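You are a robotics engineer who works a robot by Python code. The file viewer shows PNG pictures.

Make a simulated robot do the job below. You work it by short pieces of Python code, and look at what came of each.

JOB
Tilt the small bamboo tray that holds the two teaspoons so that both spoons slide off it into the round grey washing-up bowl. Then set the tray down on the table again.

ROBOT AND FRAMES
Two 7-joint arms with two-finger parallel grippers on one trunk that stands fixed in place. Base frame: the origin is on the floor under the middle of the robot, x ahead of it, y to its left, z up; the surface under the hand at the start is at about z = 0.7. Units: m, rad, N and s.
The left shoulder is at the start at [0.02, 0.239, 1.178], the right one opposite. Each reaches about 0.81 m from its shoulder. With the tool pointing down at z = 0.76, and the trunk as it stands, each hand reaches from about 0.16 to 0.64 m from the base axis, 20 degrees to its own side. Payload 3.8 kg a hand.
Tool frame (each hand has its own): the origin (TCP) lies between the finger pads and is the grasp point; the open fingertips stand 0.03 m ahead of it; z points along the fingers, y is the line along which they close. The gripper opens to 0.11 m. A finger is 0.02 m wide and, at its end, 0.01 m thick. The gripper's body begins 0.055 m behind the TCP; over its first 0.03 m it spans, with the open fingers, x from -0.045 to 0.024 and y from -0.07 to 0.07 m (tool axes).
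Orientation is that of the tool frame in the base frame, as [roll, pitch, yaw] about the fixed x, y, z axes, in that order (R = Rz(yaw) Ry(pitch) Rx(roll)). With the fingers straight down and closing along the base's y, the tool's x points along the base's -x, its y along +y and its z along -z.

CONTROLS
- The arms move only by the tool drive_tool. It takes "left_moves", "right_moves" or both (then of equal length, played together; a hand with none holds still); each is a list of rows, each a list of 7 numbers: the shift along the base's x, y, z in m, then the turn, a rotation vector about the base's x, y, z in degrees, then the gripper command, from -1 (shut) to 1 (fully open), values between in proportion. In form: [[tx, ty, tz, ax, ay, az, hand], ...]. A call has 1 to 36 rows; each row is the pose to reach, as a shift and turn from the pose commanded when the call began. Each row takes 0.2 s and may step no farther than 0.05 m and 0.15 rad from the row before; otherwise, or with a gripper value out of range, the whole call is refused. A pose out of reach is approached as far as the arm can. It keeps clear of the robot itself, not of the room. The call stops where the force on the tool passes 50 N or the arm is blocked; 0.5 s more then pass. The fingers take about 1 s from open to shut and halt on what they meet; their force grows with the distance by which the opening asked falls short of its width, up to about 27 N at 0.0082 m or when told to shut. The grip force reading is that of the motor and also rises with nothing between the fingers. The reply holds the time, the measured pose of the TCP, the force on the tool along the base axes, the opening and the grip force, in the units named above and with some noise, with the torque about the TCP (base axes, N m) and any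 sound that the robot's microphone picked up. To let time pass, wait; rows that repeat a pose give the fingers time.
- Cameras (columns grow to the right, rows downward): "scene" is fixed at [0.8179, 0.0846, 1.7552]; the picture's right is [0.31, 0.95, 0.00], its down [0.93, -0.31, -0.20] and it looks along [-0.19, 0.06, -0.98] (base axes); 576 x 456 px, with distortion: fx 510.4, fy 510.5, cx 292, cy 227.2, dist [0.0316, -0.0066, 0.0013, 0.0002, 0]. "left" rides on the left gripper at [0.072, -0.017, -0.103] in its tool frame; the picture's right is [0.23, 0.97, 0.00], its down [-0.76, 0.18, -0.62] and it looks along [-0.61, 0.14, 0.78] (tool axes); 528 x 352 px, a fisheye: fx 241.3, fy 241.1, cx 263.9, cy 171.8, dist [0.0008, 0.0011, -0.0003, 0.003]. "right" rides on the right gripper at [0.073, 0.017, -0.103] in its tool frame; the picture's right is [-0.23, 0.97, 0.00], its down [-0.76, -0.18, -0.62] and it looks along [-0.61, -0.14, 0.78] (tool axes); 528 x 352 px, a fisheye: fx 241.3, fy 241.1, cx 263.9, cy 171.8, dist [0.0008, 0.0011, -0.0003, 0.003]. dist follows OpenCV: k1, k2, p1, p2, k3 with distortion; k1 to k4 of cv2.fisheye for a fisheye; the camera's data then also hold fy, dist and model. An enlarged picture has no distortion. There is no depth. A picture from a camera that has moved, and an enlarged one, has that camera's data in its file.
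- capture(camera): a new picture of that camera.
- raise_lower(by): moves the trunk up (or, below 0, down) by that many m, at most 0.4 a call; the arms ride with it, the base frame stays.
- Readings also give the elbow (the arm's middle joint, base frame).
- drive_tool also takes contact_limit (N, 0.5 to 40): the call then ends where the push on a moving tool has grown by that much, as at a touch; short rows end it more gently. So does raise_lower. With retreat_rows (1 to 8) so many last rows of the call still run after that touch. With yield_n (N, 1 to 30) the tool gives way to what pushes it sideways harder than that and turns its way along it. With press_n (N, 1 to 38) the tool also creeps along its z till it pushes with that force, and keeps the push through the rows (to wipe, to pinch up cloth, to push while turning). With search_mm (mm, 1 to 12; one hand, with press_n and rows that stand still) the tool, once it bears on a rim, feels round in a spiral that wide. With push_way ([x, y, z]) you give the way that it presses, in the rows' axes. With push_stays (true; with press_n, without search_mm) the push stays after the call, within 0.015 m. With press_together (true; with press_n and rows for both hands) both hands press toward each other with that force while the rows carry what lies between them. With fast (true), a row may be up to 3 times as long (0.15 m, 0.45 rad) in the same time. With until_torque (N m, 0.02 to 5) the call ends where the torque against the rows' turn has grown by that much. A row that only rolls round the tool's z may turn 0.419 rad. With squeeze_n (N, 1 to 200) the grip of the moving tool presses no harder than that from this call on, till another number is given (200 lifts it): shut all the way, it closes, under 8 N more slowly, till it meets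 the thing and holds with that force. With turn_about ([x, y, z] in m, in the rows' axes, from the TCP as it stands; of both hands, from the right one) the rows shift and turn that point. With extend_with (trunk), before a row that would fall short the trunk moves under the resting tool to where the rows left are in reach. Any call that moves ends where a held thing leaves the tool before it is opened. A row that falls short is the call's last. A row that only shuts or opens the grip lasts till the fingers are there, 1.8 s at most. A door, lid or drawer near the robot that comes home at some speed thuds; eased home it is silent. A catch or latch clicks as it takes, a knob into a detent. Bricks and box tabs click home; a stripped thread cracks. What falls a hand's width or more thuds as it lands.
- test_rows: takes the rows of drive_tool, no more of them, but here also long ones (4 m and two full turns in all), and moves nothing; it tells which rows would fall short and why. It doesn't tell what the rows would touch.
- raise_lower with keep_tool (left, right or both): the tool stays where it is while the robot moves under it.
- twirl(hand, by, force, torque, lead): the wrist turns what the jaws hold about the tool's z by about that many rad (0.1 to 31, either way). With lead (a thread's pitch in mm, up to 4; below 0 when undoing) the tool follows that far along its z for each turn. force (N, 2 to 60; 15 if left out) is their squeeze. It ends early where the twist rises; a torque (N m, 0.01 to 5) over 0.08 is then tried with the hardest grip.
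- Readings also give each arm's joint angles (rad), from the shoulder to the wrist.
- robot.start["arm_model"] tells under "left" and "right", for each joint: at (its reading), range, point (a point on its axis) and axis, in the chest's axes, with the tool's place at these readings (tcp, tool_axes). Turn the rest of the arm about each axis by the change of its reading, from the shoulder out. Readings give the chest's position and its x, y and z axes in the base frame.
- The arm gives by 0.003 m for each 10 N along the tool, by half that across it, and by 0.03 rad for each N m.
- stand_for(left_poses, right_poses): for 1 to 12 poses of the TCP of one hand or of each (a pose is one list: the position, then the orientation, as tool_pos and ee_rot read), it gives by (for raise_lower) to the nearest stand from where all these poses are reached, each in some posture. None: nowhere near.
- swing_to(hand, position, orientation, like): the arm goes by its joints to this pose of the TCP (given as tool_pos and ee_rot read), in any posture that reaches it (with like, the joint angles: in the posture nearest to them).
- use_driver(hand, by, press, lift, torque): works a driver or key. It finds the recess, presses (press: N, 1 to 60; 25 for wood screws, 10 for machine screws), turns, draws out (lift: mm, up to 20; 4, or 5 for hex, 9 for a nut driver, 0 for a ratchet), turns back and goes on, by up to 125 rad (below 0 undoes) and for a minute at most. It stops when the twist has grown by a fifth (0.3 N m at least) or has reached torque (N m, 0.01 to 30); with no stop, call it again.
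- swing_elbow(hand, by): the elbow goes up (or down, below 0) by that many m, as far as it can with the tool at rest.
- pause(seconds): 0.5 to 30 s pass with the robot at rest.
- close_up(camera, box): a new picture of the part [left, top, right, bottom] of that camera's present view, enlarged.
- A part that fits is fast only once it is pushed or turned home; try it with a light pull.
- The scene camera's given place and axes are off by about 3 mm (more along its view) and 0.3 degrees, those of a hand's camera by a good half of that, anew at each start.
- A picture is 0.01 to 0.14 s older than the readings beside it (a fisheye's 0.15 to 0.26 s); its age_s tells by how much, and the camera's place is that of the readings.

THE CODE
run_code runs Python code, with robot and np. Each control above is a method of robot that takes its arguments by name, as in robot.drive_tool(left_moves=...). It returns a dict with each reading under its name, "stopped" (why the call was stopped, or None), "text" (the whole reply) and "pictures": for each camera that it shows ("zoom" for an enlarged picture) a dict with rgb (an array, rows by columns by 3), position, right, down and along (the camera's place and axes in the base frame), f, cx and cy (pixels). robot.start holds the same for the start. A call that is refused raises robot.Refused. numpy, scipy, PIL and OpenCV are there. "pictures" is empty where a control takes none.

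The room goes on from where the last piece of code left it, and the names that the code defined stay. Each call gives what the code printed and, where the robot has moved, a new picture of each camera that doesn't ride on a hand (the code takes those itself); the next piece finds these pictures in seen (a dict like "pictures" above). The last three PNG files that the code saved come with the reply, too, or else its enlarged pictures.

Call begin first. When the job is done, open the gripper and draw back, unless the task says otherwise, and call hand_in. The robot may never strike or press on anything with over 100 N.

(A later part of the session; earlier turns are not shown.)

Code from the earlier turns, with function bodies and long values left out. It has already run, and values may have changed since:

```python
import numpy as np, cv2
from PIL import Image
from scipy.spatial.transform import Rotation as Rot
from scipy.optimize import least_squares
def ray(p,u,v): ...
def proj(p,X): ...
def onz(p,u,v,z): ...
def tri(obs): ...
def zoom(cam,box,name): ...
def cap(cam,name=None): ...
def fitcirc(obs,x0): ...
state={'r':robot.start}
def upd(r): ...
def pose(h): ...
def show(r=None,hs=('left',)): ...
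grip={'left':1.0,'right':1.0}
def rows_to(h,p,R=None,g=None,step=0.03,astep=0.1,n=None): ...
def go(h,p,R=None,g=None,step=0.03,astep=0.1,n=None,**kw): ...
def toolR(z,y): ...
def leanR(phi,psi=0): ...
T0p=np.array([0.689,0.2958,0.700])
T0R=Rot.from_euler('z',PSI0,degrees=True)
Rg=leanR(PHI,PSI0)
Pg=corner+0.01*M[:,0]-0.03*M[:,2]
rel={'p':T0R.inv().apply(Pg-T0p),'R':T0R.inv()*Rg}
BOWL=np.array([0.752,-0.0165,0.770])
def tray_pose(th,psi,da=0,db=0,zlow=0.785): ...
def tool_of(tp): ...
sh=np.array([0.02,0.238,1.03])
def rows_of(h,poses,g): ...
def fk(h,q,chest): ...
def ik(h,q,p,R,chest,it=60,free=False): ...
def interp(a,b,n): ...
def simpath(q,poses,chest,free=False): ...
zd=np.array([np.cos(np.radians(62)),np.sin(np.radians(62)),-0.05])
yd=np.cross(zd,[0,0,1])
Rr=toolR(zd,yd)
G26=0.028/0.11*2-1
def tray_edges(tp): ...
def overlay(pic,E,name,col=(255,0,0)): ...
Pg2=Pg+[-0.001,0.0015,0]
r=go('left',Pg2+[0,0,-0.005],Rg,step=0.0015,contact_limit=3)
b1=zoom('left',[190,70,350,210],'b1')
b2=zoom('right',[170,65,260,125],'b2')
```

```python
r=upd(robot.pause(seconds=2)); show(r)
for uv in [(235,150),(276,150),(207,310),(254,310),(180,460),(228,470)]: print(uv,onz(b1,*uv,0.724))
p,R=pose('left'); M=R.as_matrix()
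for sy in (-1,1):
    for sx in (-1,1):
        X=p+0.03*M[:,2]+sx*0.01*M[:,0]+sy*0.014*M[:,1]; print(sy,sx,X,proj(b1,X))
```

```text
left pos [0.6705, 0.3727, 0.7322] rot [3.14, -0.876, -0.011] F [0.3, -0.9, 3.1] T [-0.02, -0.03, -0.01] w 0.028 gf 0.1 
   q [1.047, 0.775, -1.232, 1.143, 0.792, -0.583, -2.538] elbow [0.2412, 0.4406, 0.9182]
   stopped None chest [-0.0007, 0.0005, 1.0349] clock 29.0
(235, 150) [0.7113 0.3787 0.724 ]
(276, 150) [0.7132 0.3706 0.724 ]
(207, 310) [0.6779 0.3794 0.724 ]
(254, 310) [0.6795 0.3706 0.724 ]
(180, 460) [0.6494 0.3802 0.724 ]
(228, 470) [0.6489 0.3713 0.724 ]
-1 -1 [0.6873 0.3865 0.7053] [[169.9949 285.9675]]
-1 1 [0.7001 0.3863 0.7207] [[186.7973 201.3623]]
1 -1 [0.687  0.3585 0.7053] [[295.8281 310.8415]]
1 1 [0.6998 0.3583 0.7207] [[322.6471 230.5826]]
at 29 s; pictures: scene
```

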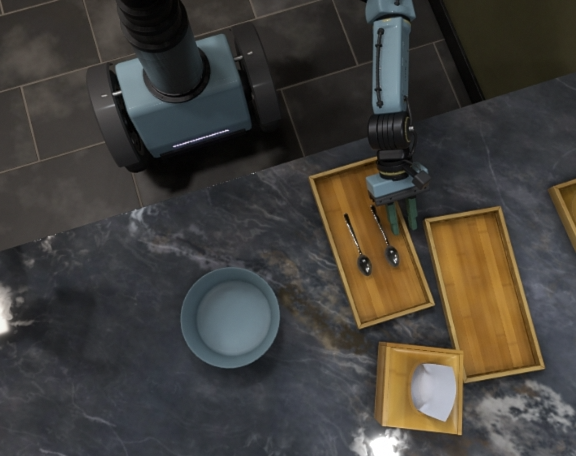

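```python
r=upd(robot.drive_tool(left_moves=[[0,0,0.0018,0,0,0,G26],[0.002,0.0015,0.0018,0,0,-0.3,G26],[0.002,0.0015,0.0015,0,0,-0.3,G26]])); show(r)
gs=[0.02,0.014,0.010,0.006]
r=upd(robot.drive_tool(left_moves=[[0,0,0,0,0,0,w/0.11*2-1] for w in gs]+[[0,0,0,0,0,0,-1]]*4)); grip['left']=-1; show(r)
b1=zoom('left',[190,70,350,210],'b1')
b2=zoom('right',[170,65,260,125],'b2')
```

```text
left pos [0.6738, 0.3758, 0.7344] rot [-3.141, -0.873, -0.022] F [0.3, 0.2, 1.0] T [-0.03, 0.01, 0.04] w 0.028 gf 0.0 
   q [1.059, 0.768, -1.239, 1.119, 0.833, -0.574, -2.581] elbow [0.2443, 0.4407, 0.9199]
   stopped None chest [-0.0005, 0.0006, 1.0349] clock 30.0
left pos [0.674, 0.3758, 0.7345] rot [3.132, -0.872, -0.012] F [0.2, -0.6, 0.6] T [-0.08, -0.07, 0.09] w 0.0107 gf 24.1 
   q [1.059, 0.768, -1.237, 1.117, 0.84, -0.572, -2.581] elbow [0.2443, 0.4442, 0.9205]
   stopped None chest [-0.0005, 0.0006, 1.0349] clock 32.1
at 32 s; pictures: scene, b1.png, b2.png
```

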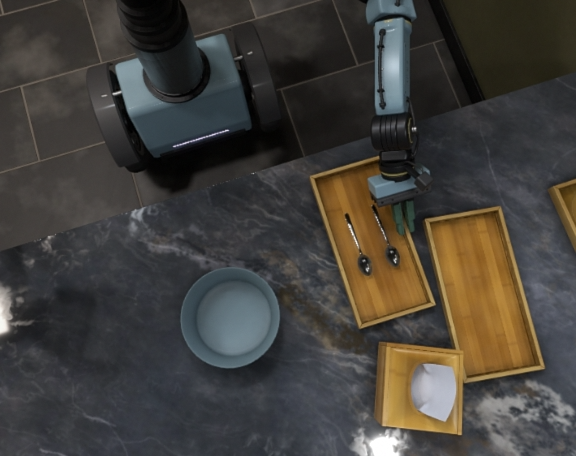

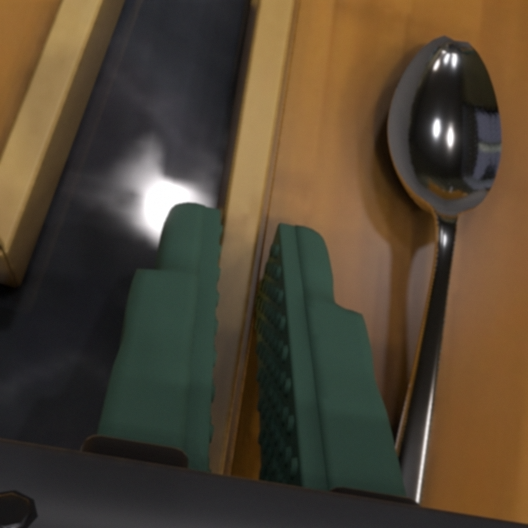

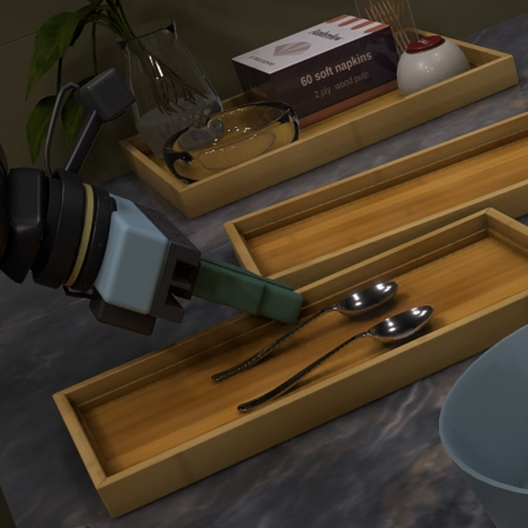

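```python
Pgr,Rgr=pose('left')
go('left',Pgr+[0,0,0.025],Rgr,step=0.002)
r=upd(robot.pause(seconds=1.5)); show(r)
L3=cap('left','L3')
b1=zoom('left',[190,70,350,210],'b1')
b2=zoom('right',[160,55,290,145],'b2')
```

```text
left pos [0.674, 0.3754, 0.7587] rot [-3.139, -0.869, -0.022] F [0.6, 0.5, -2.5] T [0.15, 0.04, -0.01] w 0.011 gf 25.3 
   q [1.091, 0.798, -1.232, 1.178, 0.846, -0.632, -2.578] elbow [0.2414, 0.4508, 0.933]
   stopped None chest [-0.0003, 0.0007, 1.0349] clock 35.0
left pos [0.6741, 0.3755, 0.7586] rot [-3.14, -0.87, -0.021] F [1.0, -0.3, -2.8] T [0.18, 0.02, -0.03] w 0.011 gf 25.8 
   q [1.091, 0.798, -1.232, 1.178, 0.846, -0.63, -2.58] elbow [0.2414, 0.4508, 0.933]
   stopped None chest [-0.0003, 0.0007, 1.0349] clock 36.5
at 37 s; pictures: scene, L3.png, b1.png, b2.png
```

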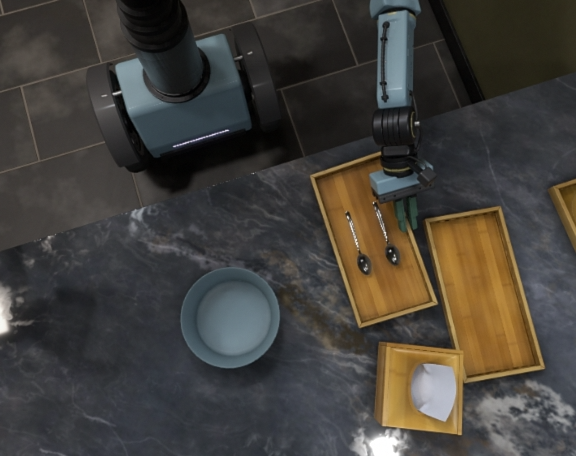

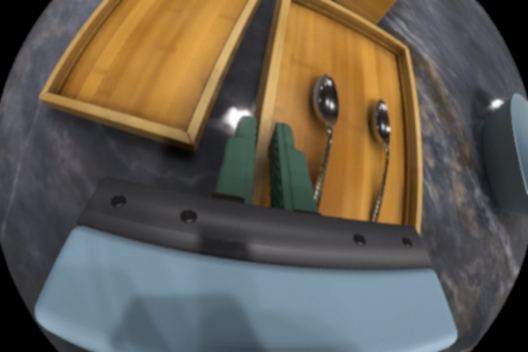

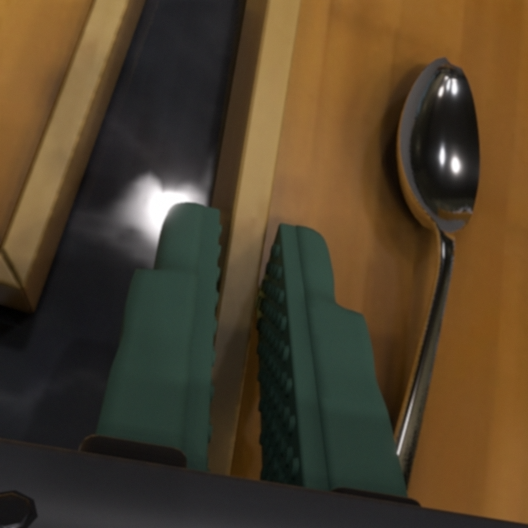

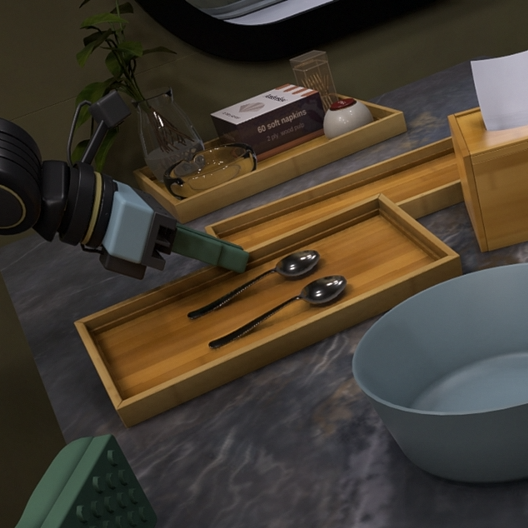

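```python
CT={'A':(-0.165,-0.08,0.023),'B':(-0.165,0.08,0.023),'C':(0.165,0.08,0.023),'D':(0.165,-0.08,0.023),'A0':(-0.165,-0.08,0),'D0':(0.165,-0.08,0)}
def fit_tray(obs,tp0):
    def res(x):
        p=tp0[0]+x[:3];R=Rot.from_rotvec(x[3:])*tp0[1];o=[]
        for pic,k,u,v in obs:
            X=p+R.apply(CT[k] if isinstance(k,str) else k);oo,d=ray(pic,u,v);e=X-oo;o+=list(e-d*(e@d))
        return o
    s=least_squares(res,np.zeros(6));x=s.x
    tp=(tp0[0]+x[:3],Rot.from_rotvec(x[3:])*tp0[1])
    print('tray',tp[0],tp[1].as_euler('xyz',degrees=True),'res',np.abs(s.fun).max()); return tp
sc=seen['scene']
tp=fit_tray([(b2,'A',121,402),(b2,'B',74,320),(b2,'C',383,195),(b2,'D',461,255),(b2,'A0',127,427),(sc,'A',310,175),(sc,'D',361,326),(sc,'C',438,304)],(T0p,T0R))
def rot_about(h,c,rv_deg,shift=(0,0,0),n=10,g=None):
    p,R=pose(h); g=grip[h] if g is None else g; rows=[]
    for i in range(1,n+1):
        rv=np.array(rv_deg,float)*i/n; Q=Rot.from_rotvec(np.radians(rv))
        d=c+Q.apply(p-c)+np.array(shift)*i/n-p
        rows.append([float(x) for x in list(d)+list(rv)+[g]])
    r=upd(robot.drive_tool(**{h+'_moves':rows})); show(r,(h,)); return r
p,R=pose('left')
rot_about('left',p+[0.015,0,-0.02],[-10,0,0],n=14)
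r=upd(robot.pause(seconds=1.5)); show(r)
L3=cap('left','L3')
b1=zoom('left',[190,70,350,210],'b1')
b2=zoom('right',[160,55,290,145],'b2')
```

```text
tray [0.6892 0.3019 0.71  ] [ 8.1333  0.8001 -0.942 ] res 0.0052877605869411344
left pos [0.673, 0.3791, 0.7575] rot [2.879, -0.856, 0.183] F [-0.6, 0.5, -2.8] T [0.23, 0.08, -0.01] w 0.0111 gf 26.4 
   q [1.077, 0.81, -1.199, 1.122, 1.105, -0.553, -2.709] elbow [0.2387, 0.4548, 0.9303]
   stopped None chest [-0.0002, 0.0006, 1.0349] clock 39.8
left pos [0.6728, 0.3793, 0.7573] rot [2.872, -0.856, 0.189] F [0.3, 0.1, -3.2] T [0.23, 0.05, -0.02] w 0.0111 gf 26.6 
   q [1.073, 0.812, -1.197, 1.124, 1.107, -0.548, -2.709] elbow [0.237, 0.4537, 0.9285]
   stopped None chest [-0.0002, 0.0007, 1.0349] clock 41.3
at 41 s; pictures: scene, L3.png, b1.png, b2.png
```

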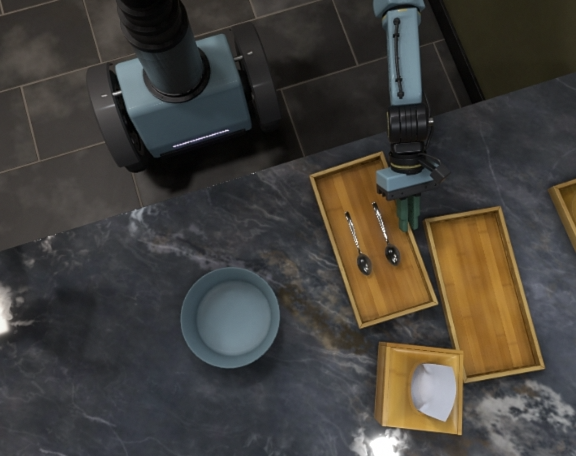

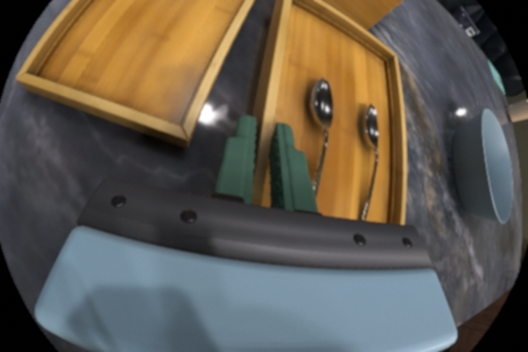

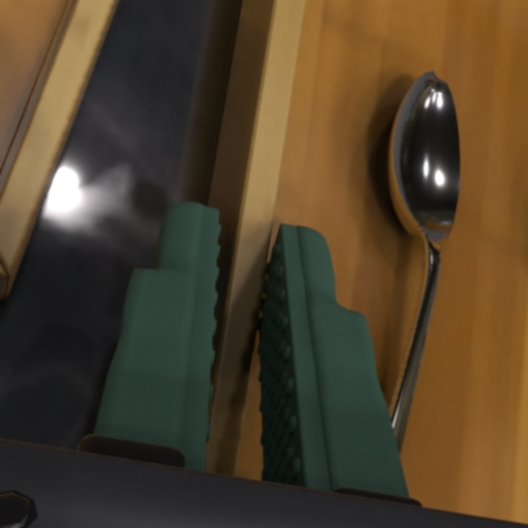

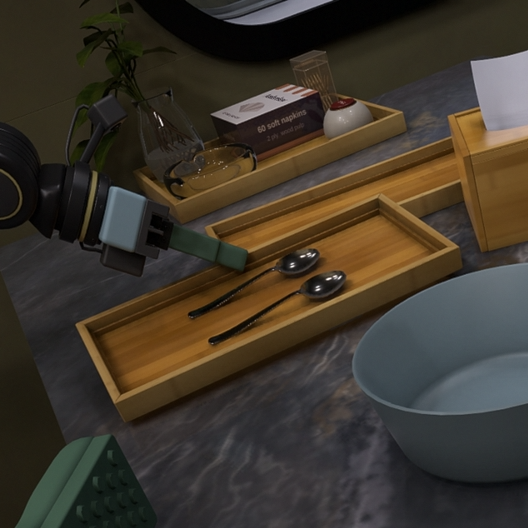

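```python
p,R=pose('left')
go('left',p+[0,0,0.008],R,step=0.002)
c1=zoom('right',[160,55,290,145],'c1'); l1=zoom('left',[230,0,430,200],'l1')
r=upd(robot.pause(seconds=10)); show(r)
c2=zoom('right',[160,55,290,145],'c2'); l2=zoom('left',[230,0,430,200],'l2')
def flow(a,b,pts):
    ga=cv2.cvtColor(a['rgb'],cv2.COLOR_RGB2GRAY);gb=cv2.cvtColor(b['rgb'],cv2.COLOR_RGB2GRAY)
    P=np.array(pts,np.float32)[:,None,:]
    Q,st,er=cv2.calcOpticalFlowPyrLK(ga,gb,P,None,winSize=(31,31),maxLevel=3)
    return Q[:,0,:]
pts=[(120,394),(76,322),(383,197),(460,247)]
q1=flow(b2,c1,pts);q2=flow(c1,c2,q1);print(np.array(pts),q1,q2-q1,sep='\n')
```

```text
left pos [0.6727, 0.378, 0.7656] rot [2.872, -0.856, 0.189] F [-0.2, -0.5, -3.5] T [0.28, 0.07, 0.0] w 0.0111 gf 27.0 
   q [1.084, 0.82, -1.196, 1.14, 1.105, -0.565, -2.7] elbow [0.2347, 0.4552, 0.9345]
   stopped None chest [-0.0004, 0.0007, 1.0349] clock 42.5
left pos [0.6727, 0.3777, 0.7652] rot [2.872, -0.856, 0.189] F [-0.4, -0.3, -3.6] T [0.23, 0.06, 0.01] w 0.0112 gf 26.6 
   q [1.084, 0.82, -1.196, 1.14, 1.105, -0.565, -2.702] elbow [0.2347, 0.4552, 0.9345]
   stopped None chest [-0.0002, 0.0007, 1.0349] clock 52.5
[[120 394]
 [ 76 322]
 [383 197]
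 [460 247]]
[[116.7754 386.3287]
 [ 72.9868 314.6625]
 [384.2229 191.9388]
 [459.2856 239.4522]]
[[-1.4937 -0.3867]
 [-1.3524 -0.2585]
 [-0.1219 -0.3102]
 [-1.008  -0.3631]]
at 53 s; pictures: scene, l1.png, c2.png, l2.png
```

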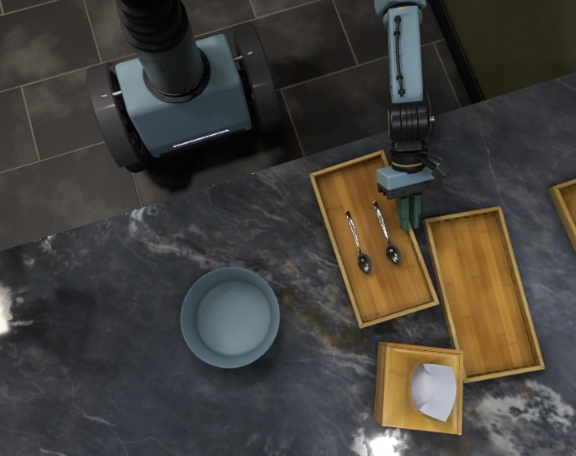

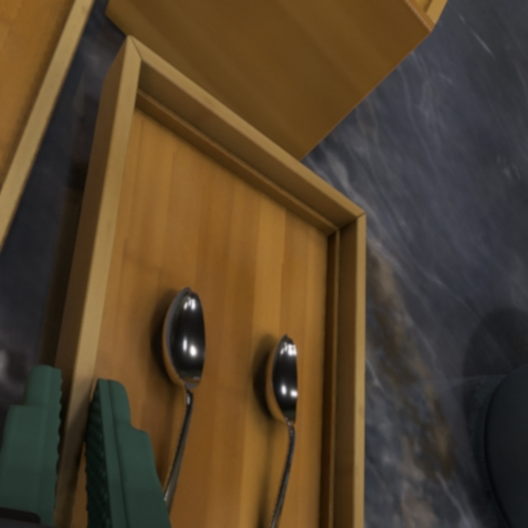

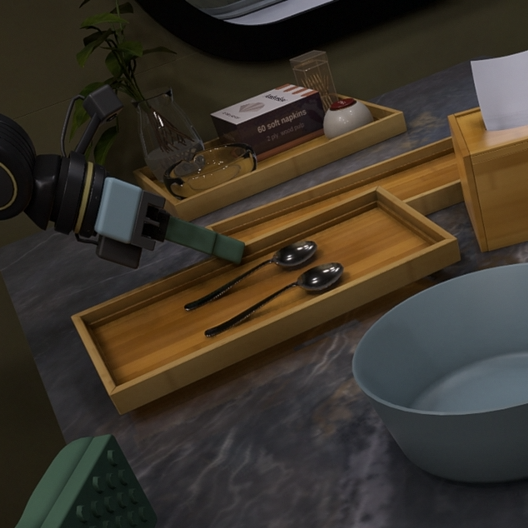

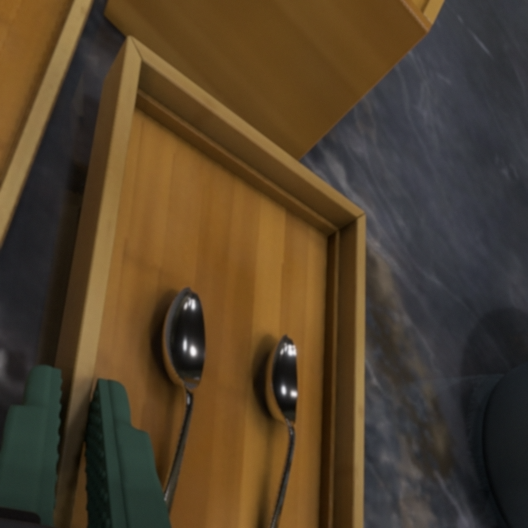

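```python
sc=seen['scene']
tp=fit_tray([(c2,'A',115,387),(c2,'B',70,315),(c2,'C',382,187),(c2,'D',458,238),(c2,'A0',122,413),(c2,'D0',461,260),(l2,'C',129,35),(l2,'D',367,213),(sc,'A',310,174),(sc,'D',361,326),(sc,'C',439,304),(sc,'B',383,151)],(T0p,T0R))
def set_rel(tp):
    p,R=pose('left'); rel['p']=tp[1].inv().apply(p-tp[0]); rel['R']=tp[1].inv()*R
    print('rel',rel['p'],(rel['R']*leanR(50).inv()).as_rotvec(degrees=True))
def tray_now():
    p,R=pose('left'); TR=R*rel['R'].inv(); return p-TR.apply(rel['p']),TR
set_rel(tp)
overlay(c2,tray_edges(tp),'o1');overlay(l2,tray_edges(tp),'o2')
plan=[(5,0,-0.01,0.02),(15,0,-0.01,0.02),(30,-3,-0.015,0.02),(45,-10,-0.02,0.015),(60,-20,-0.02,0.012),(75,-32,-0.012,0.01),(90,-42,0,0.012),(105,-46,0,0.015),(120,-48,0,0.015),(135,-50,0,0.015)]
p,R=pose('left')
poses=[(p+[-0.02,0,0.075],R)]
for k in plan:
    p,R=tool_of(tray_pose(*k)); t=R.as_matrix()[:,2]; w=p-0.19*t
    print(k,p,'wrist',w,'d %.3f'%np.linalg.norm(w-sh))
    poses.append((p,R))
print(robot.test_rows(left_moves=rows_of('left',poses,-1))['text'])
simpath(np.array(state['r']['left_joint angles']),poses,np.array(state['r']['chest position']))
```

```text
tray [0.6897 0.2992 0.721 ] [ 5.068   0.3584 -0.9221] res 0.0062029955967792235
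rel [-0.0185  0.0818  0.037 ] [-15.1218  -0.4427  -0.041 ]
(5, 0, -0.01, 0.02) [0.7235 0.1555 0.836 ] wrist [0.577  0.1771 0.9551] d 0.565
(15, 0, -0.01, 0.02) [0.7235 0.1487 0.8626] wrist [0.577  0.1492 0.9837] d 0.566
(30, -3, -0.015, 0.02) [0.7262 0.1317 0.8979] wrist [0.5783 0.1086 1.015 ] d 0.573
(45, -10, -0.02, 0.015) [0.7339 0.103  0.9256] wrist [0.5793 0.0692 1.0306] d 0.584
(60, -20, -0.02, 0.012) [0.7423 0.0696 0.9436] wrist [0.5755 0.0396 1.0295] d 0.590
(75, -32, -0.012, 0.01) [0.7458 0.0312 0.9508] wrist [0.5662 0.0202 1.0118] d 0.588
(90, -42, 0, 0.012) [ 0.7375 -0.0049  0.9468] wrist [0.5505 0.0064 0.9786] d 0.581
(105, -46, 0, 0.015) [ 0.7122 -0.0291  0.9379] wrist [ 0.5234 -0.0078  0.9384] d 0.568
(120, -48, 0, 0.015) [ 0.6852 -0.0517  0.9186] wrist [ 0.5002 -0.0211  0.8877] d 0.564
(135, -50, 0, 0.015) [ 0.6612 -0.0685  0.8902] wrist [ 0.4866 -0.0238  0.8301] d 0.571
every row is in reach
[ 1.17  0.94 -1.17  1.36  1.08 -0.73 -2.59] 0.0000 [0.2198 0.4834 0.9617]
[ 1.27  0.37 -1.23  1.05  0.71 -0.85 -2.25] 0.0000 [0.3194 0.3289 0.9507]
[ 1.34  0.32 -1.29  1.05  0.66 -0.98 -2.29] 0.0001 [0.3283 0.3147 0.9715]
[ 1.44  0.23 -1.37  0.99  0.62 -1.1  -2.42] 0.0000 [0.3382 0.2862 0.9996]
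[ 1.51  0.13 -1.46  0.89  0.58 -1.11 -2.61] 0.0001 [0.343  0.2522 1.0198]
[ 1.55  0.06 -1.55  0.84  0.53 -1.03 -2.8 ] 0.0001 [0.3433 0.228  1.0292]
[ 1.56  0.03 -1.65  0.85  0.41 -0.9  -2.9 ] 0.0001 [0.3428 0.2182 1.0296]
[ 1.55  0.02 -1.76  0.92  0.18 -0.82 -2.88] 0.0000 [0.3425 0.2165 1.023 ]
[ 1.53  0.02 -1.86  1.03 -0.09 -0.91 -2.8 ] 0.0000 [0.3421 0.2178 1.0135]
[ 1.49 -0.02 -1.97  1.05 -0.33 -1.04 -2.77] 0.0000 [0.3396 0.2063 0.9967]
[ 1.42 -0.08 -2.1   0.99 -0.55 -1.15 -2.75] 0.0000 [0.3337 0.1899 0.9727]
at 53 s; pictures: scene, o1.png, o2.png
```

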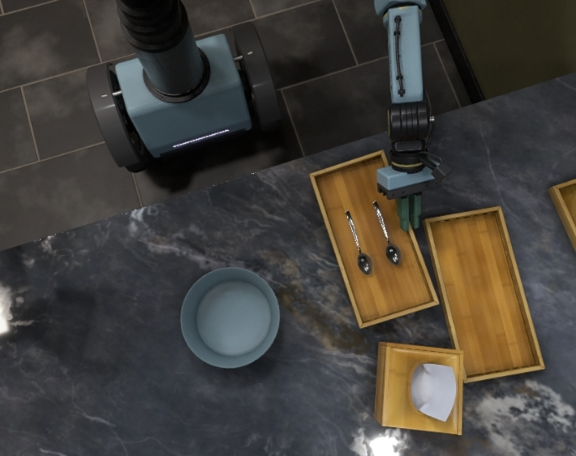

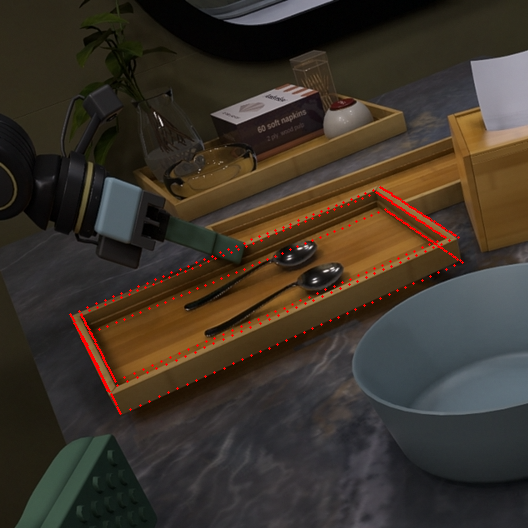

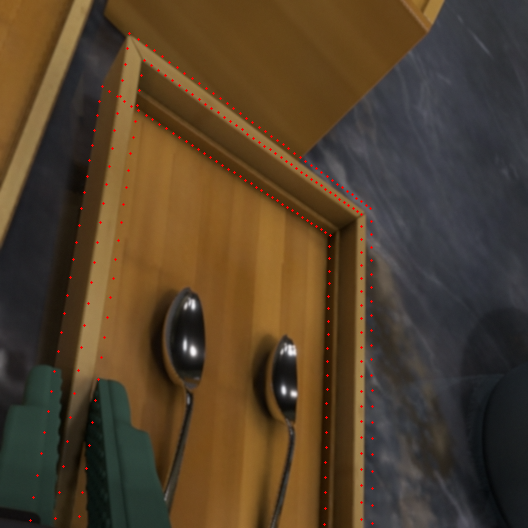

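```python
def smooth(h,p,R,n,**kw):
    p0,R0=pose(h); d=np.array(p)-p0; rv=(R*R0.inv()).as_rotvec(degrees=True)
    s=(1-np.cos(np.pi*np.arange(1,n+1)/n))/2
    rows=[[float(x) for x in list(d*k)+list(rv*k)+[grip[h]]] for k in s]
    r=upd(robot.drive_tool(**{h+'_moves':rows},**kw)); show(r,(h,)); return r
p,R=pose('left')
r=smooth('left',p+[-0.015,0,0.08],R,16)
tp=tray_now(); print(tp[0],tp[1].as_euler('xyz',degrees=True))
if r['stopped'] is None:
    r=smooth('left',*tool_of(tray_pose(5,0,-0.01,0.02,zlow=0.792)),30)
L3=cap('left','L3')
c2=zoom('right',[190,15,370,165],'c2')
overlay(c2,tray_edges(tray_now()),'c2')
```

```text
left pos [0.658, 0.3792, 0.8471] rot [2.872, -0.857, 0.189] F [0.7, 0.5, -3.8] T [0.27, 0.07, 0.02] w 0.0112 gf 26.8 
   q [1.176, 0.925, -1.157, 1.335, 1.098, -0.74, -2.623] elbow [0.2225, 0.4795, 0.96]
   stopped None chest [-0.0003, 0.0007, 1.0349] clock 56.0
[0.6751 0.3008 0.8029] [ 5.0796  0.3023 -0.922 ]
left pos [0.725, 0.1552, 0.8409] rot [2.864, -0.858, 0.207] F [0.5, 0.4, -3.1] T [0.26, 0.08, 0.0] w 0.0112 gf 26.7 
   q [1.269, 0.363, -1.215, 1.044, 0.724, -0.855, -2.276] elbow [0.3216, 0.326, 0.9512]
   stopped None chest [-0.0002, 0.0006, 1.0349] clock 62.3
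at 62 s; pictures: scene, L3.png, c2.png
```

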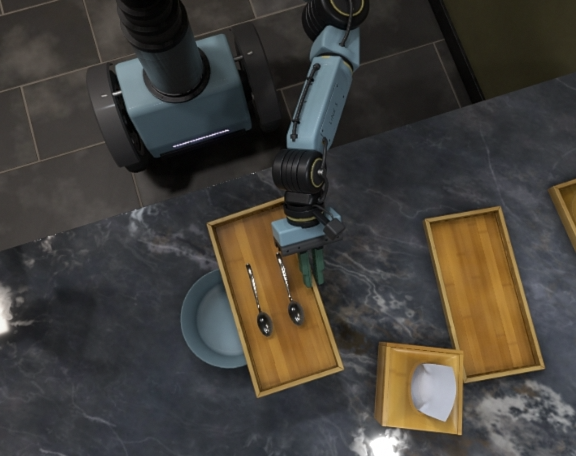

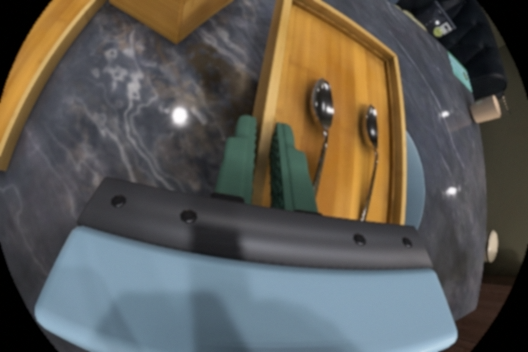

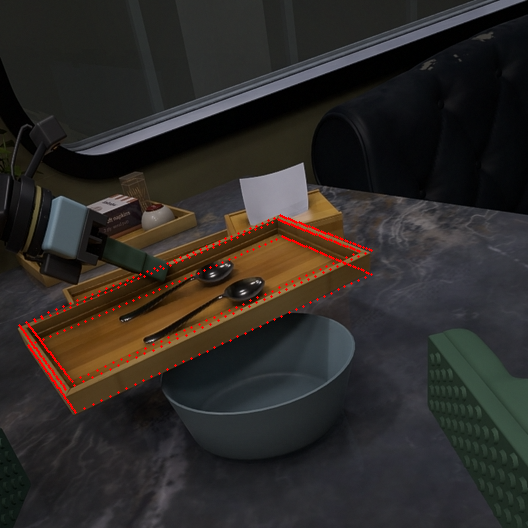

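```python
plan=np.array([(5,0,-0.005,0.02,0.790),(15,0,-0.005,0.02,0.786),(30,-3,-0.008,0.02,0.784),(45,-10,-0.014,0.015,0.783),(60,-20,-0.014,0.012,0.783),(75,-32,-0.008,0.01,0.783),(90,-42,0,0.012,0.783),(105,-46,0,0.015,0.783),(120,-48,0,0.015,0.783),(135,-50,0,0.015,0.783)])
def plan_at(th): return [np.interp(th,plan[:,0],plan[:,i]) for i in range(5)]
def tilt(th0,th1,n,**kw):
    ps=[tool_of(tray_pose(*plan_at(t))) for t in np.linspace(th0,th1,n+1)]
    p0,R0=pose('left'); ep=p0-ps[0][0]; er=(R0*ps[0][1].inv()).as_rotvec()
    out=[]
    for i,(p,R) in enumerate(ps[1:],1):
        k=max(0,1-i/min(n,12)); out.append((p+ep*k,Rot.from_rotvec(er*k)*R))
    r=upd(robot.drive_tool(left_moves=rows_of('left',out,-1),**kw)); show(r)
    for l in r['text'].split('\n'):
        if 'sound' in l or 'hear' in l or 'short' in l: print(l)
    tp=tray_now(); print('tray',tp[0],tp[1].as_euler('xyz',degrees=True)); return r
tilt(5,18,20)
L3=cap('left','L3')
tilt(18,30,30)
L4=cap('left','L4')
c2=zoom('right',[190,15,370,165],'c2')
```

```text
left pos [0.7284, 0.1467, 0.8707] rot [-3.067, -0.878, -0.064] F [0.5, 0.2, -3.2] T [0.21, 0.04, 0.03] w 0.0112 gf 26.8 
   q [1.363, 0.291, -1.29, 1.004, 0.649, -1.004, -2.33] elbow [0.3331, 0.3048, 0.9778]
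   stopped None chest [-0.0002, 0.0006, 1.0349] clock 66.6
tray [0.7466 0.0801 0.8104] [17.8497  0.0434 -0.2751]
left pos [0.7335, 0.13, 0.8976] rot [-2.739, -0.842, -0.363] F [0.1, 0.6, -2.9] T [0.19, 0.05, 0.01] w 0.0112 gf 26.6 
   q [1.44, 0.211, -1.358, 0.939, 0.611, -1.082, -2.447] elbow [0.3394, 0.2781, 1.0022]
   stopped None chest [-0.0002, 0.0005, 1.0349] clock 72.8
tray [0.7494 0.0771 0.8245] [30.2466 -0.1888 -3.1235]
at 73 s; pictures: scene, L3.png, L4.png, c2.png
```

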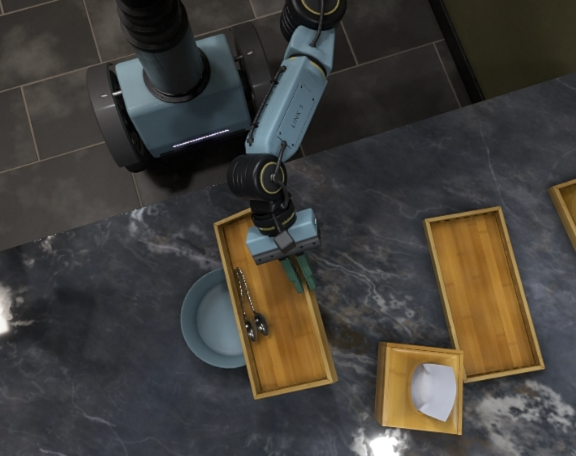

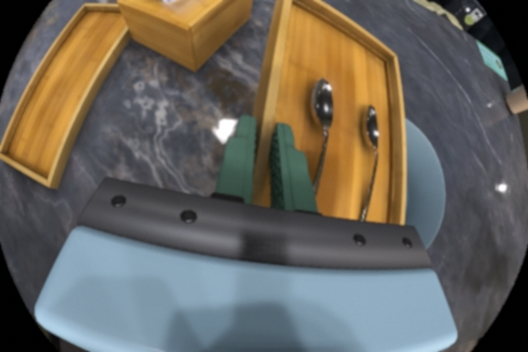

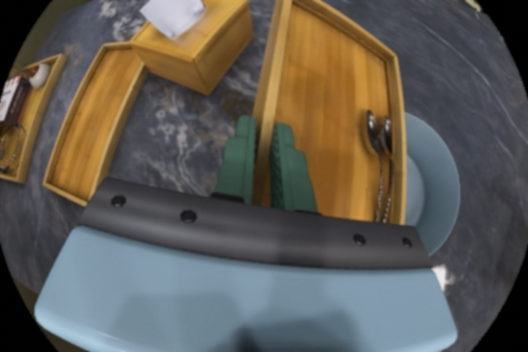

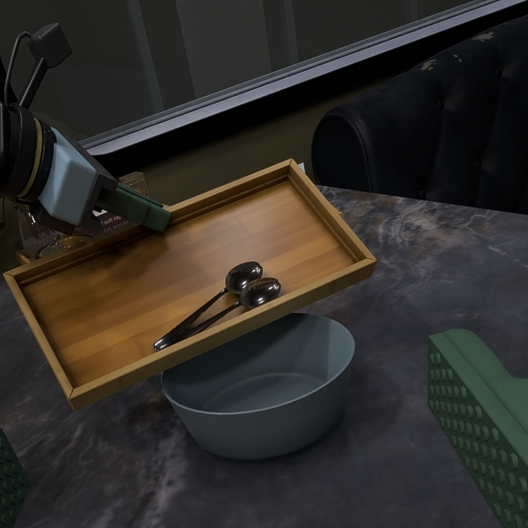

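```python
s1=zoom('scene',[170,250,300,380],'s1')
def in_tray(pic,u,v,n=0.01):
    p,R=tray_now(); o,d=ray(pic,u,v); o=R.inv().apply(o-p); d=R.inv().apply(d); return o+d*(n-o[2])/d[2]
for uv,n in [((153,346),0.009),((263,267),0.015),((282,285),0.015)]: print(in_tray(c2,*uv,n))
th=np.linspace(0,2*np.pi,100); rim=BOWL+0.094*np.c_[np.cos(th),np.sin(th),0*th]
overlay(s1,tray_edges(tray_now())+[rim],'s1')
```

```text
[-0.0734 -0.0573  0.009 ]
[ 0.0644 -0.0278  0.015 ]
[ 0.0693 -0.0563  0.015 ]
at 73 s; pictures: s1.png
```

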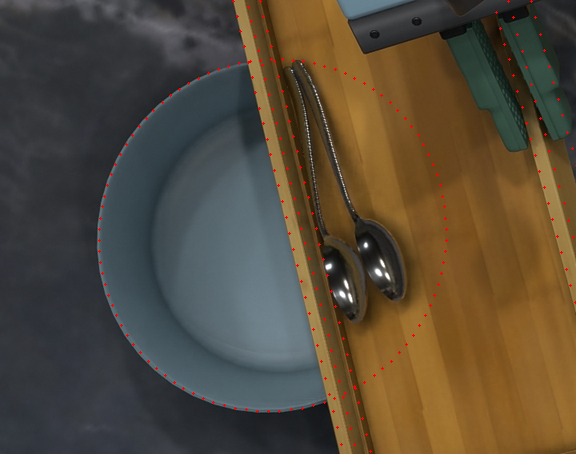

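```python
plan=np.array([(5,0,-0.005,0.02,0.790),(15,0,-0.005,0.02,0.786),(30,-3,-0.008,0.02,0.784),(38,-7,-0.002,0.012,0.783),(45,-12,0.0,0.008,0.783),(60,-23,0.0,0.006,0.783),(75,-34,0.002,0.008,0.783),(90,-42,0.002,0.010,0.783),(105,-46,0.002,0.012,0.783),(120,-48,0.002,0.012,0.783),(135,-50,0.002,0.012,0.783)])
poses=[tool_of(tray_pose(*plan_at(t))) for t in range(35,136,5)]
print([round(float(np.linalg.norm(p-0.19*R.as_matrix()[:,2]-sh)),3) for p,R in poses])
t=robot.test_rows(left_moves=rows_of('left',poses,-1))['text'];print(t)
if 'every row' in t:
    tilt(30,45,24)
    L3=cap('left','L3')
    tilt(45,60,24)
    L4=cap('left','L4')
    c2=zoom('right',[190,15,370,165],'c2')
```

```text
[0.591, 0.6, 0.606, 0.609, 0.61, 0.609, 0.608, 0.605, 0.601, 0.595, 0.589, 0.583, 0.578, 0.573, 0.569, 0.567, 0.565, 0.565, 0.566, 0.569, 0.573]
every row is in reach
left pos [0.7559, 0.092, 0.9239] rot [-2.406, -0.733, -0.754] F [-1.4, 0.7, -3.0] T [0.15, 0.06, 0.02] w 0.0112 gf 27.0 
   q [1.511, 0.021, -1.422, 0.66, 0.607, -0.99, -2.731] elbow [0.3435, 0.2138, 1.0184]
   stopped None chest [-0.0002, 0.0006, 1.0349] clock 78.1
tray [0.7677 0.0572 0.8399] [ 45.0346  -0.1324 -11.9659]
left pos [0.7644, 0.0579, 0.9411] rot [-2.149, -0.576, -1.103] F [0.3, 0.5, -2.6] T [0.07, 0.05, -0.03] w 0.0111 gf 26.6 
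   q [1.536, -0.052, -1.494, 0.595, 0.56, -0.89, -2.939] elbow [0.3422, 0.1907, 1.0273]
   stopped None chest [-0.0002, 0.0006, 1.0349] clock 83.4
tray [0.7775 0.0424 0.8517] [ 59.7367   0.2956 -22.9182]
at 83 s; pictures: scene, L3.png, L4.png, c2.png
```

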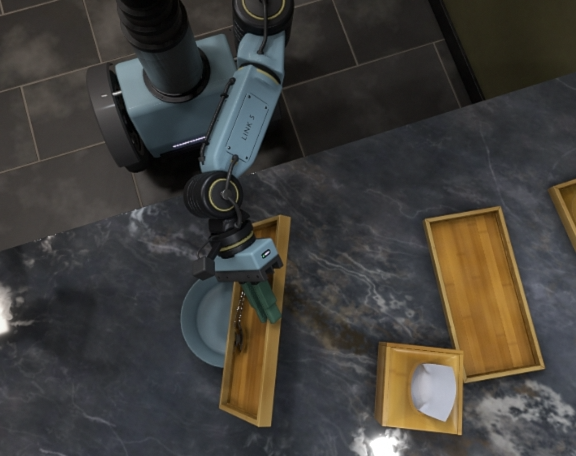

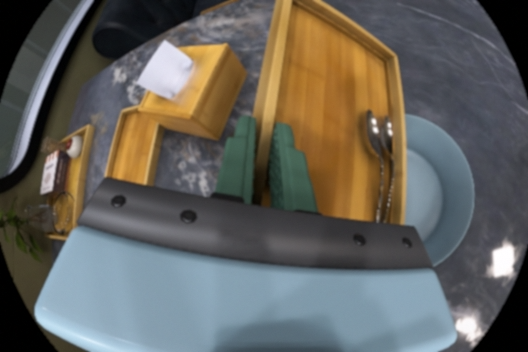

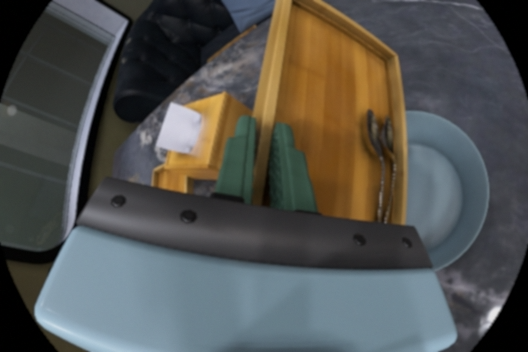

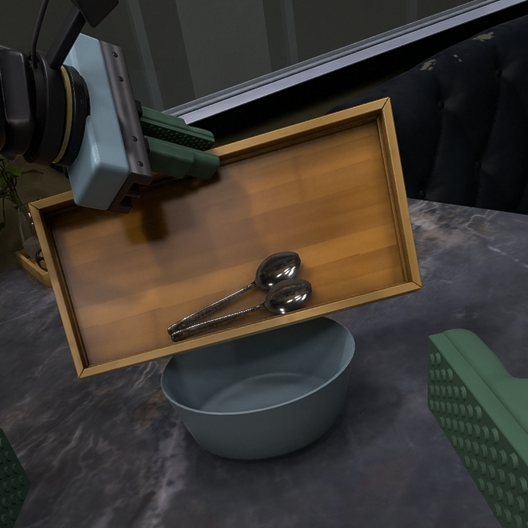

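```python
poses=[tool_of(tray_pose(*plan_at(t))) for t in range(63,136,3)]
t=robot.test_rows(left_moves=rows_of('left',poses,-1))['text'];print(t)
if 'every row' in t:
    tilt(60,73,24)
    L3=cap('left','L3')
    tilt(73,85,24)
    L4=cap('left','L4')
    c2=zoom('right',[190,15,370,165],'c2')
```

```text
every row is in reach
left pos [0.7577, 0.0258, 0.9489] rot [-1.95, -0.415, -1.371] F [-0.3, 0.5, -3.4] T [0.05, 0.07, 0.01] w 0.0112 gf 26.2 
   q [1.538, -0.035, -1.587, 0.709, 0.431, -0.827, -2.983] elbow [0.3409, 0.1998, 1.025]
   stopped None chest [-0.0002, 0.0006, 1.0349] clock 88.6
tray [0.7796 0.026  0.8599] [ 73.3458   0.1632 -32.7659]
left pos [0.7464, 0.0016, 0.9468] rot [-1.797, -0.271, -1.533] F [0.1, 1.2, -1.9] T [0.0, 0.08, 0.02] w 0.0108 gf 25.0 
   q [1.625, -0.019, -1.871, 0.848, 0.367, -0.796, -2.813] elbow [0.34, 0.204, 1.0382]
   stopped None chest [0.0001, 0.0009, 1.0296] clock 93.8
tray [0.7799 0.0127 0.8622] [ 84.9999  -0.3182 -39.1027]
at 94 s; pictures: scene, L3.png, L4.png, c2.png
```

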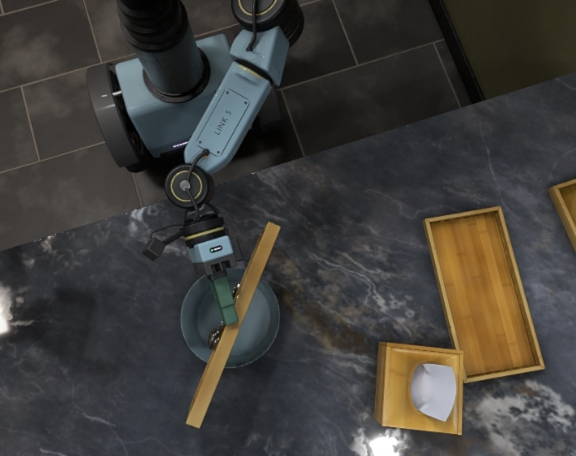

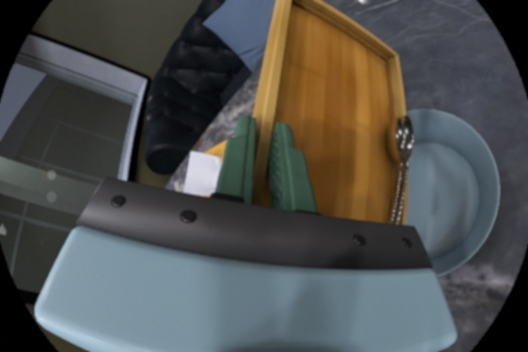

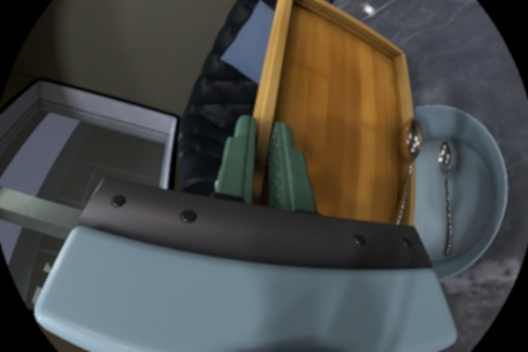

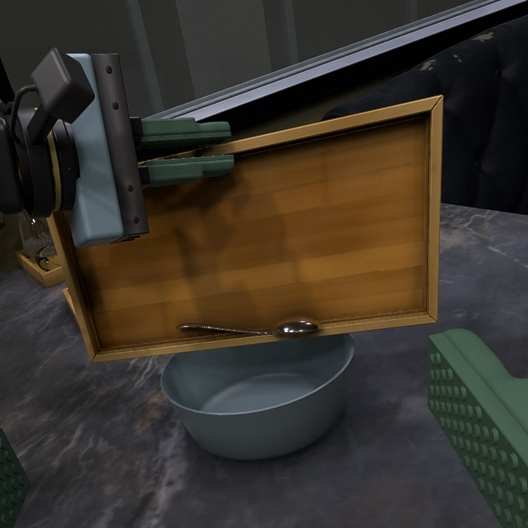

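```python
tilt(85,100,28)
L4=cap('left','L4')
c2=zoom('right',[190,15,370,165],'c2')
overlay(c2,tray_edges(tray_now()),'c2')
```

```text
left pos [0.7186, -0.0243, 0.94] rot [-1.631, -0.071, -1.661] F [0.8, 0.5, -2.8] T [-0.04, 0.06, -0.03] w 0.0107 gf 24.5 
   q [1.62, 0.0, -1.965, 1.007, 0.084, -0.878, -2.728] elbow [0.34, 0.2088, 1.0302]
   stopped None chest [0.0001, 0.001, 1.0296] clock 99.7
tray [ 0.7673 -0.0017  0.8657] [ 99.7901  -0.0365 -44.8523]
at 100 s; pictures: scene, L4.png, c2.png
```

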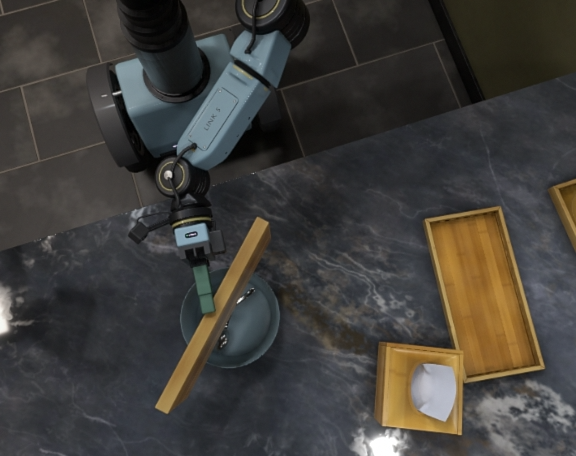

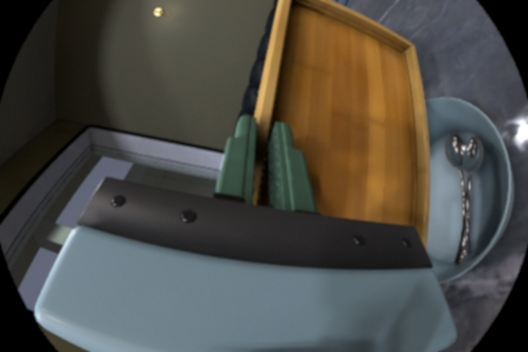

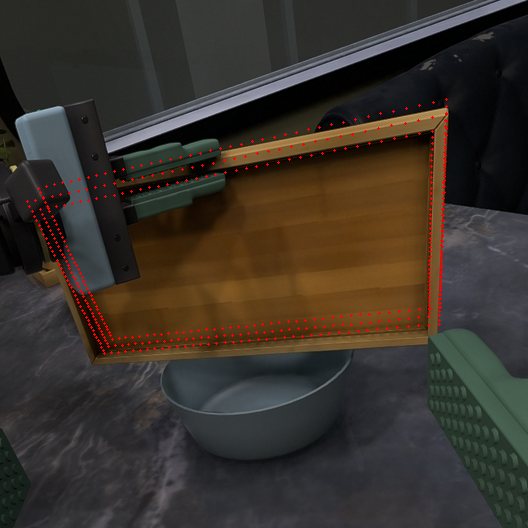

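```python
p,R=pose('left')
smooth('left',p+[0,0,0.02],R,8)
b1=zoom('left',[190,70,350,210],'b1')
l3=zoom('left',[230,0,430,200],'l3')
c3=zoom('right',[190,5,370,165],'c3')
```

```text
left pos [0.72, -0.0258, 0.9601] rot [-1.631, -0.071, -1.662] F [0.8, 0.4, -2.6] T [-0.03, 0.06, -0.05] w 0.0107 gf 24.4 
   q [1.655, 0.007, -1.951, 1.023, 0.126, -0.876, -2.765] elbow [0.3418, 0.2138, 1.0438]
   stopped None chest [0.0001, 0.0009, 1.0296] clock 101.4
at 101 s; pictures: scene, b1.png, l3.png, c3.png
```

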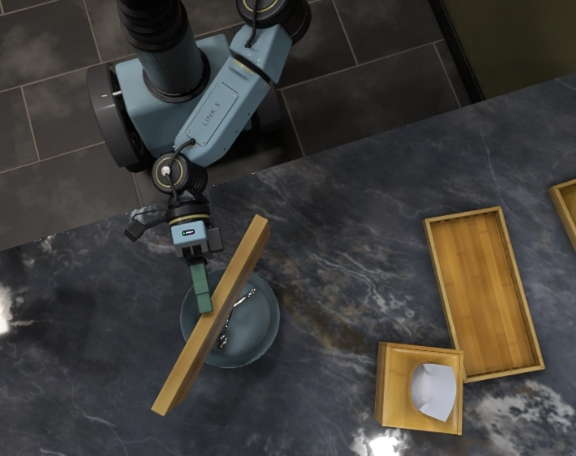

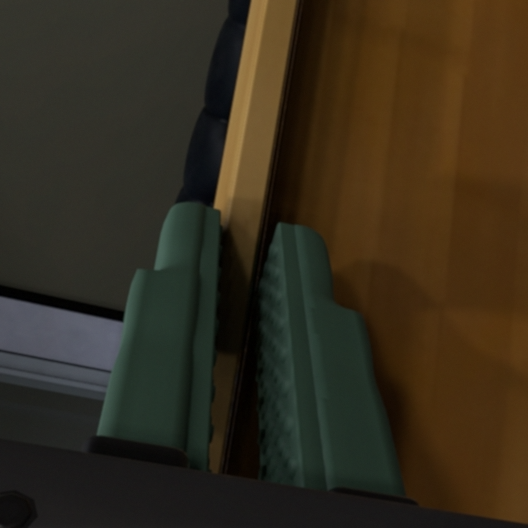

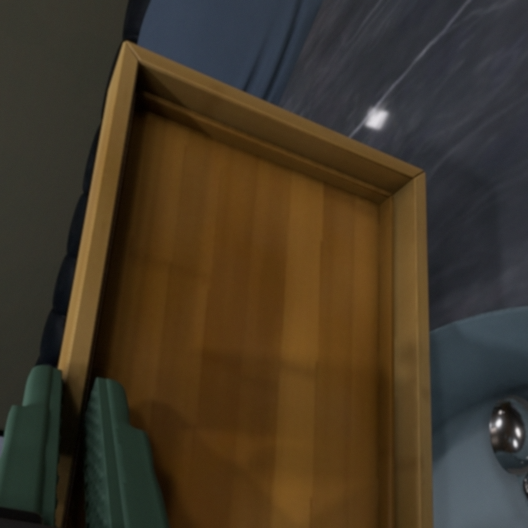

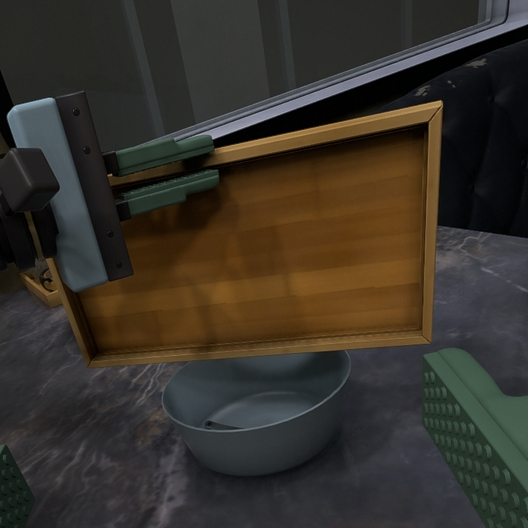

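```python
plan[:,4]=0.803
plan[:,2]=np.interp(plan[:,0],[5,60,100],[-0.025,-0.02,0.002])
plan[:,3]=np.interp(plan[:,0],[5,60,100],[0.04,0.012,0.011])
poses=[tool_of(tray_pose(*plan_at(t))) for t in range(95,4,-5)]
t=robot.test_rows(left_moves=rows_of('left',poses,-1))['text'];print(t)
if 'every row' in t:
    r=tilt(100,55,32)
    L3=cap('left','L3')
    if r['stopped'] is None: r=tilt(55,5,36)
    l3=zoom('left',[230,0,430,200],'l3')
    c3=zoom('right',[170,15,350,165],'c3')
    overlay(c3,tray_edges(tray_now()),'c3')
```

```text
every row is in reach
left pos [0.7455, 0.0854, 0.9579] rot [-2.224, -0.625, -1.004] F [0.2, 0.6, -2.0] T [0.09, 0.0, -0.01] w 0.0107 gf 24.2 
   q [1.676, 0.091, -1.742, 0.843, 0.787, -0.958, -2.735] elbow [0.3429, 0.2362, 1.0608]
   stopped None chest [-0.0, -0.0001, 1.0315] clock 108.2
tray [0.757  0.064  0.8695] [ 55.2154   0.3503 -19.7011]
left pos [0.7195, 0.1414, 0.9145] rot [-2.783, -0.847, -0.317] F [0.5, 0.9, -0.9] T [-0.02, 0.02, 0.04] w 0.0 gf 21.3 
   q [1.592, 0.297, -1.609, 1.068, 0.81, -1.059, -2.3] elbow [0.3379, 0.3041, 1.0394]
   stopped stopped in row 20 (left hand): the held thing left the tool; the commanded pose is now the measured one chest [-0.0003, -0.0001, 1.0315] clock 112.5
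tray [0.7358 0.0866 0.8429] [28.5609  0.0189 -2.3703]
at 113 s; pictures: scene, L3.png, l3.png, c3.png
```

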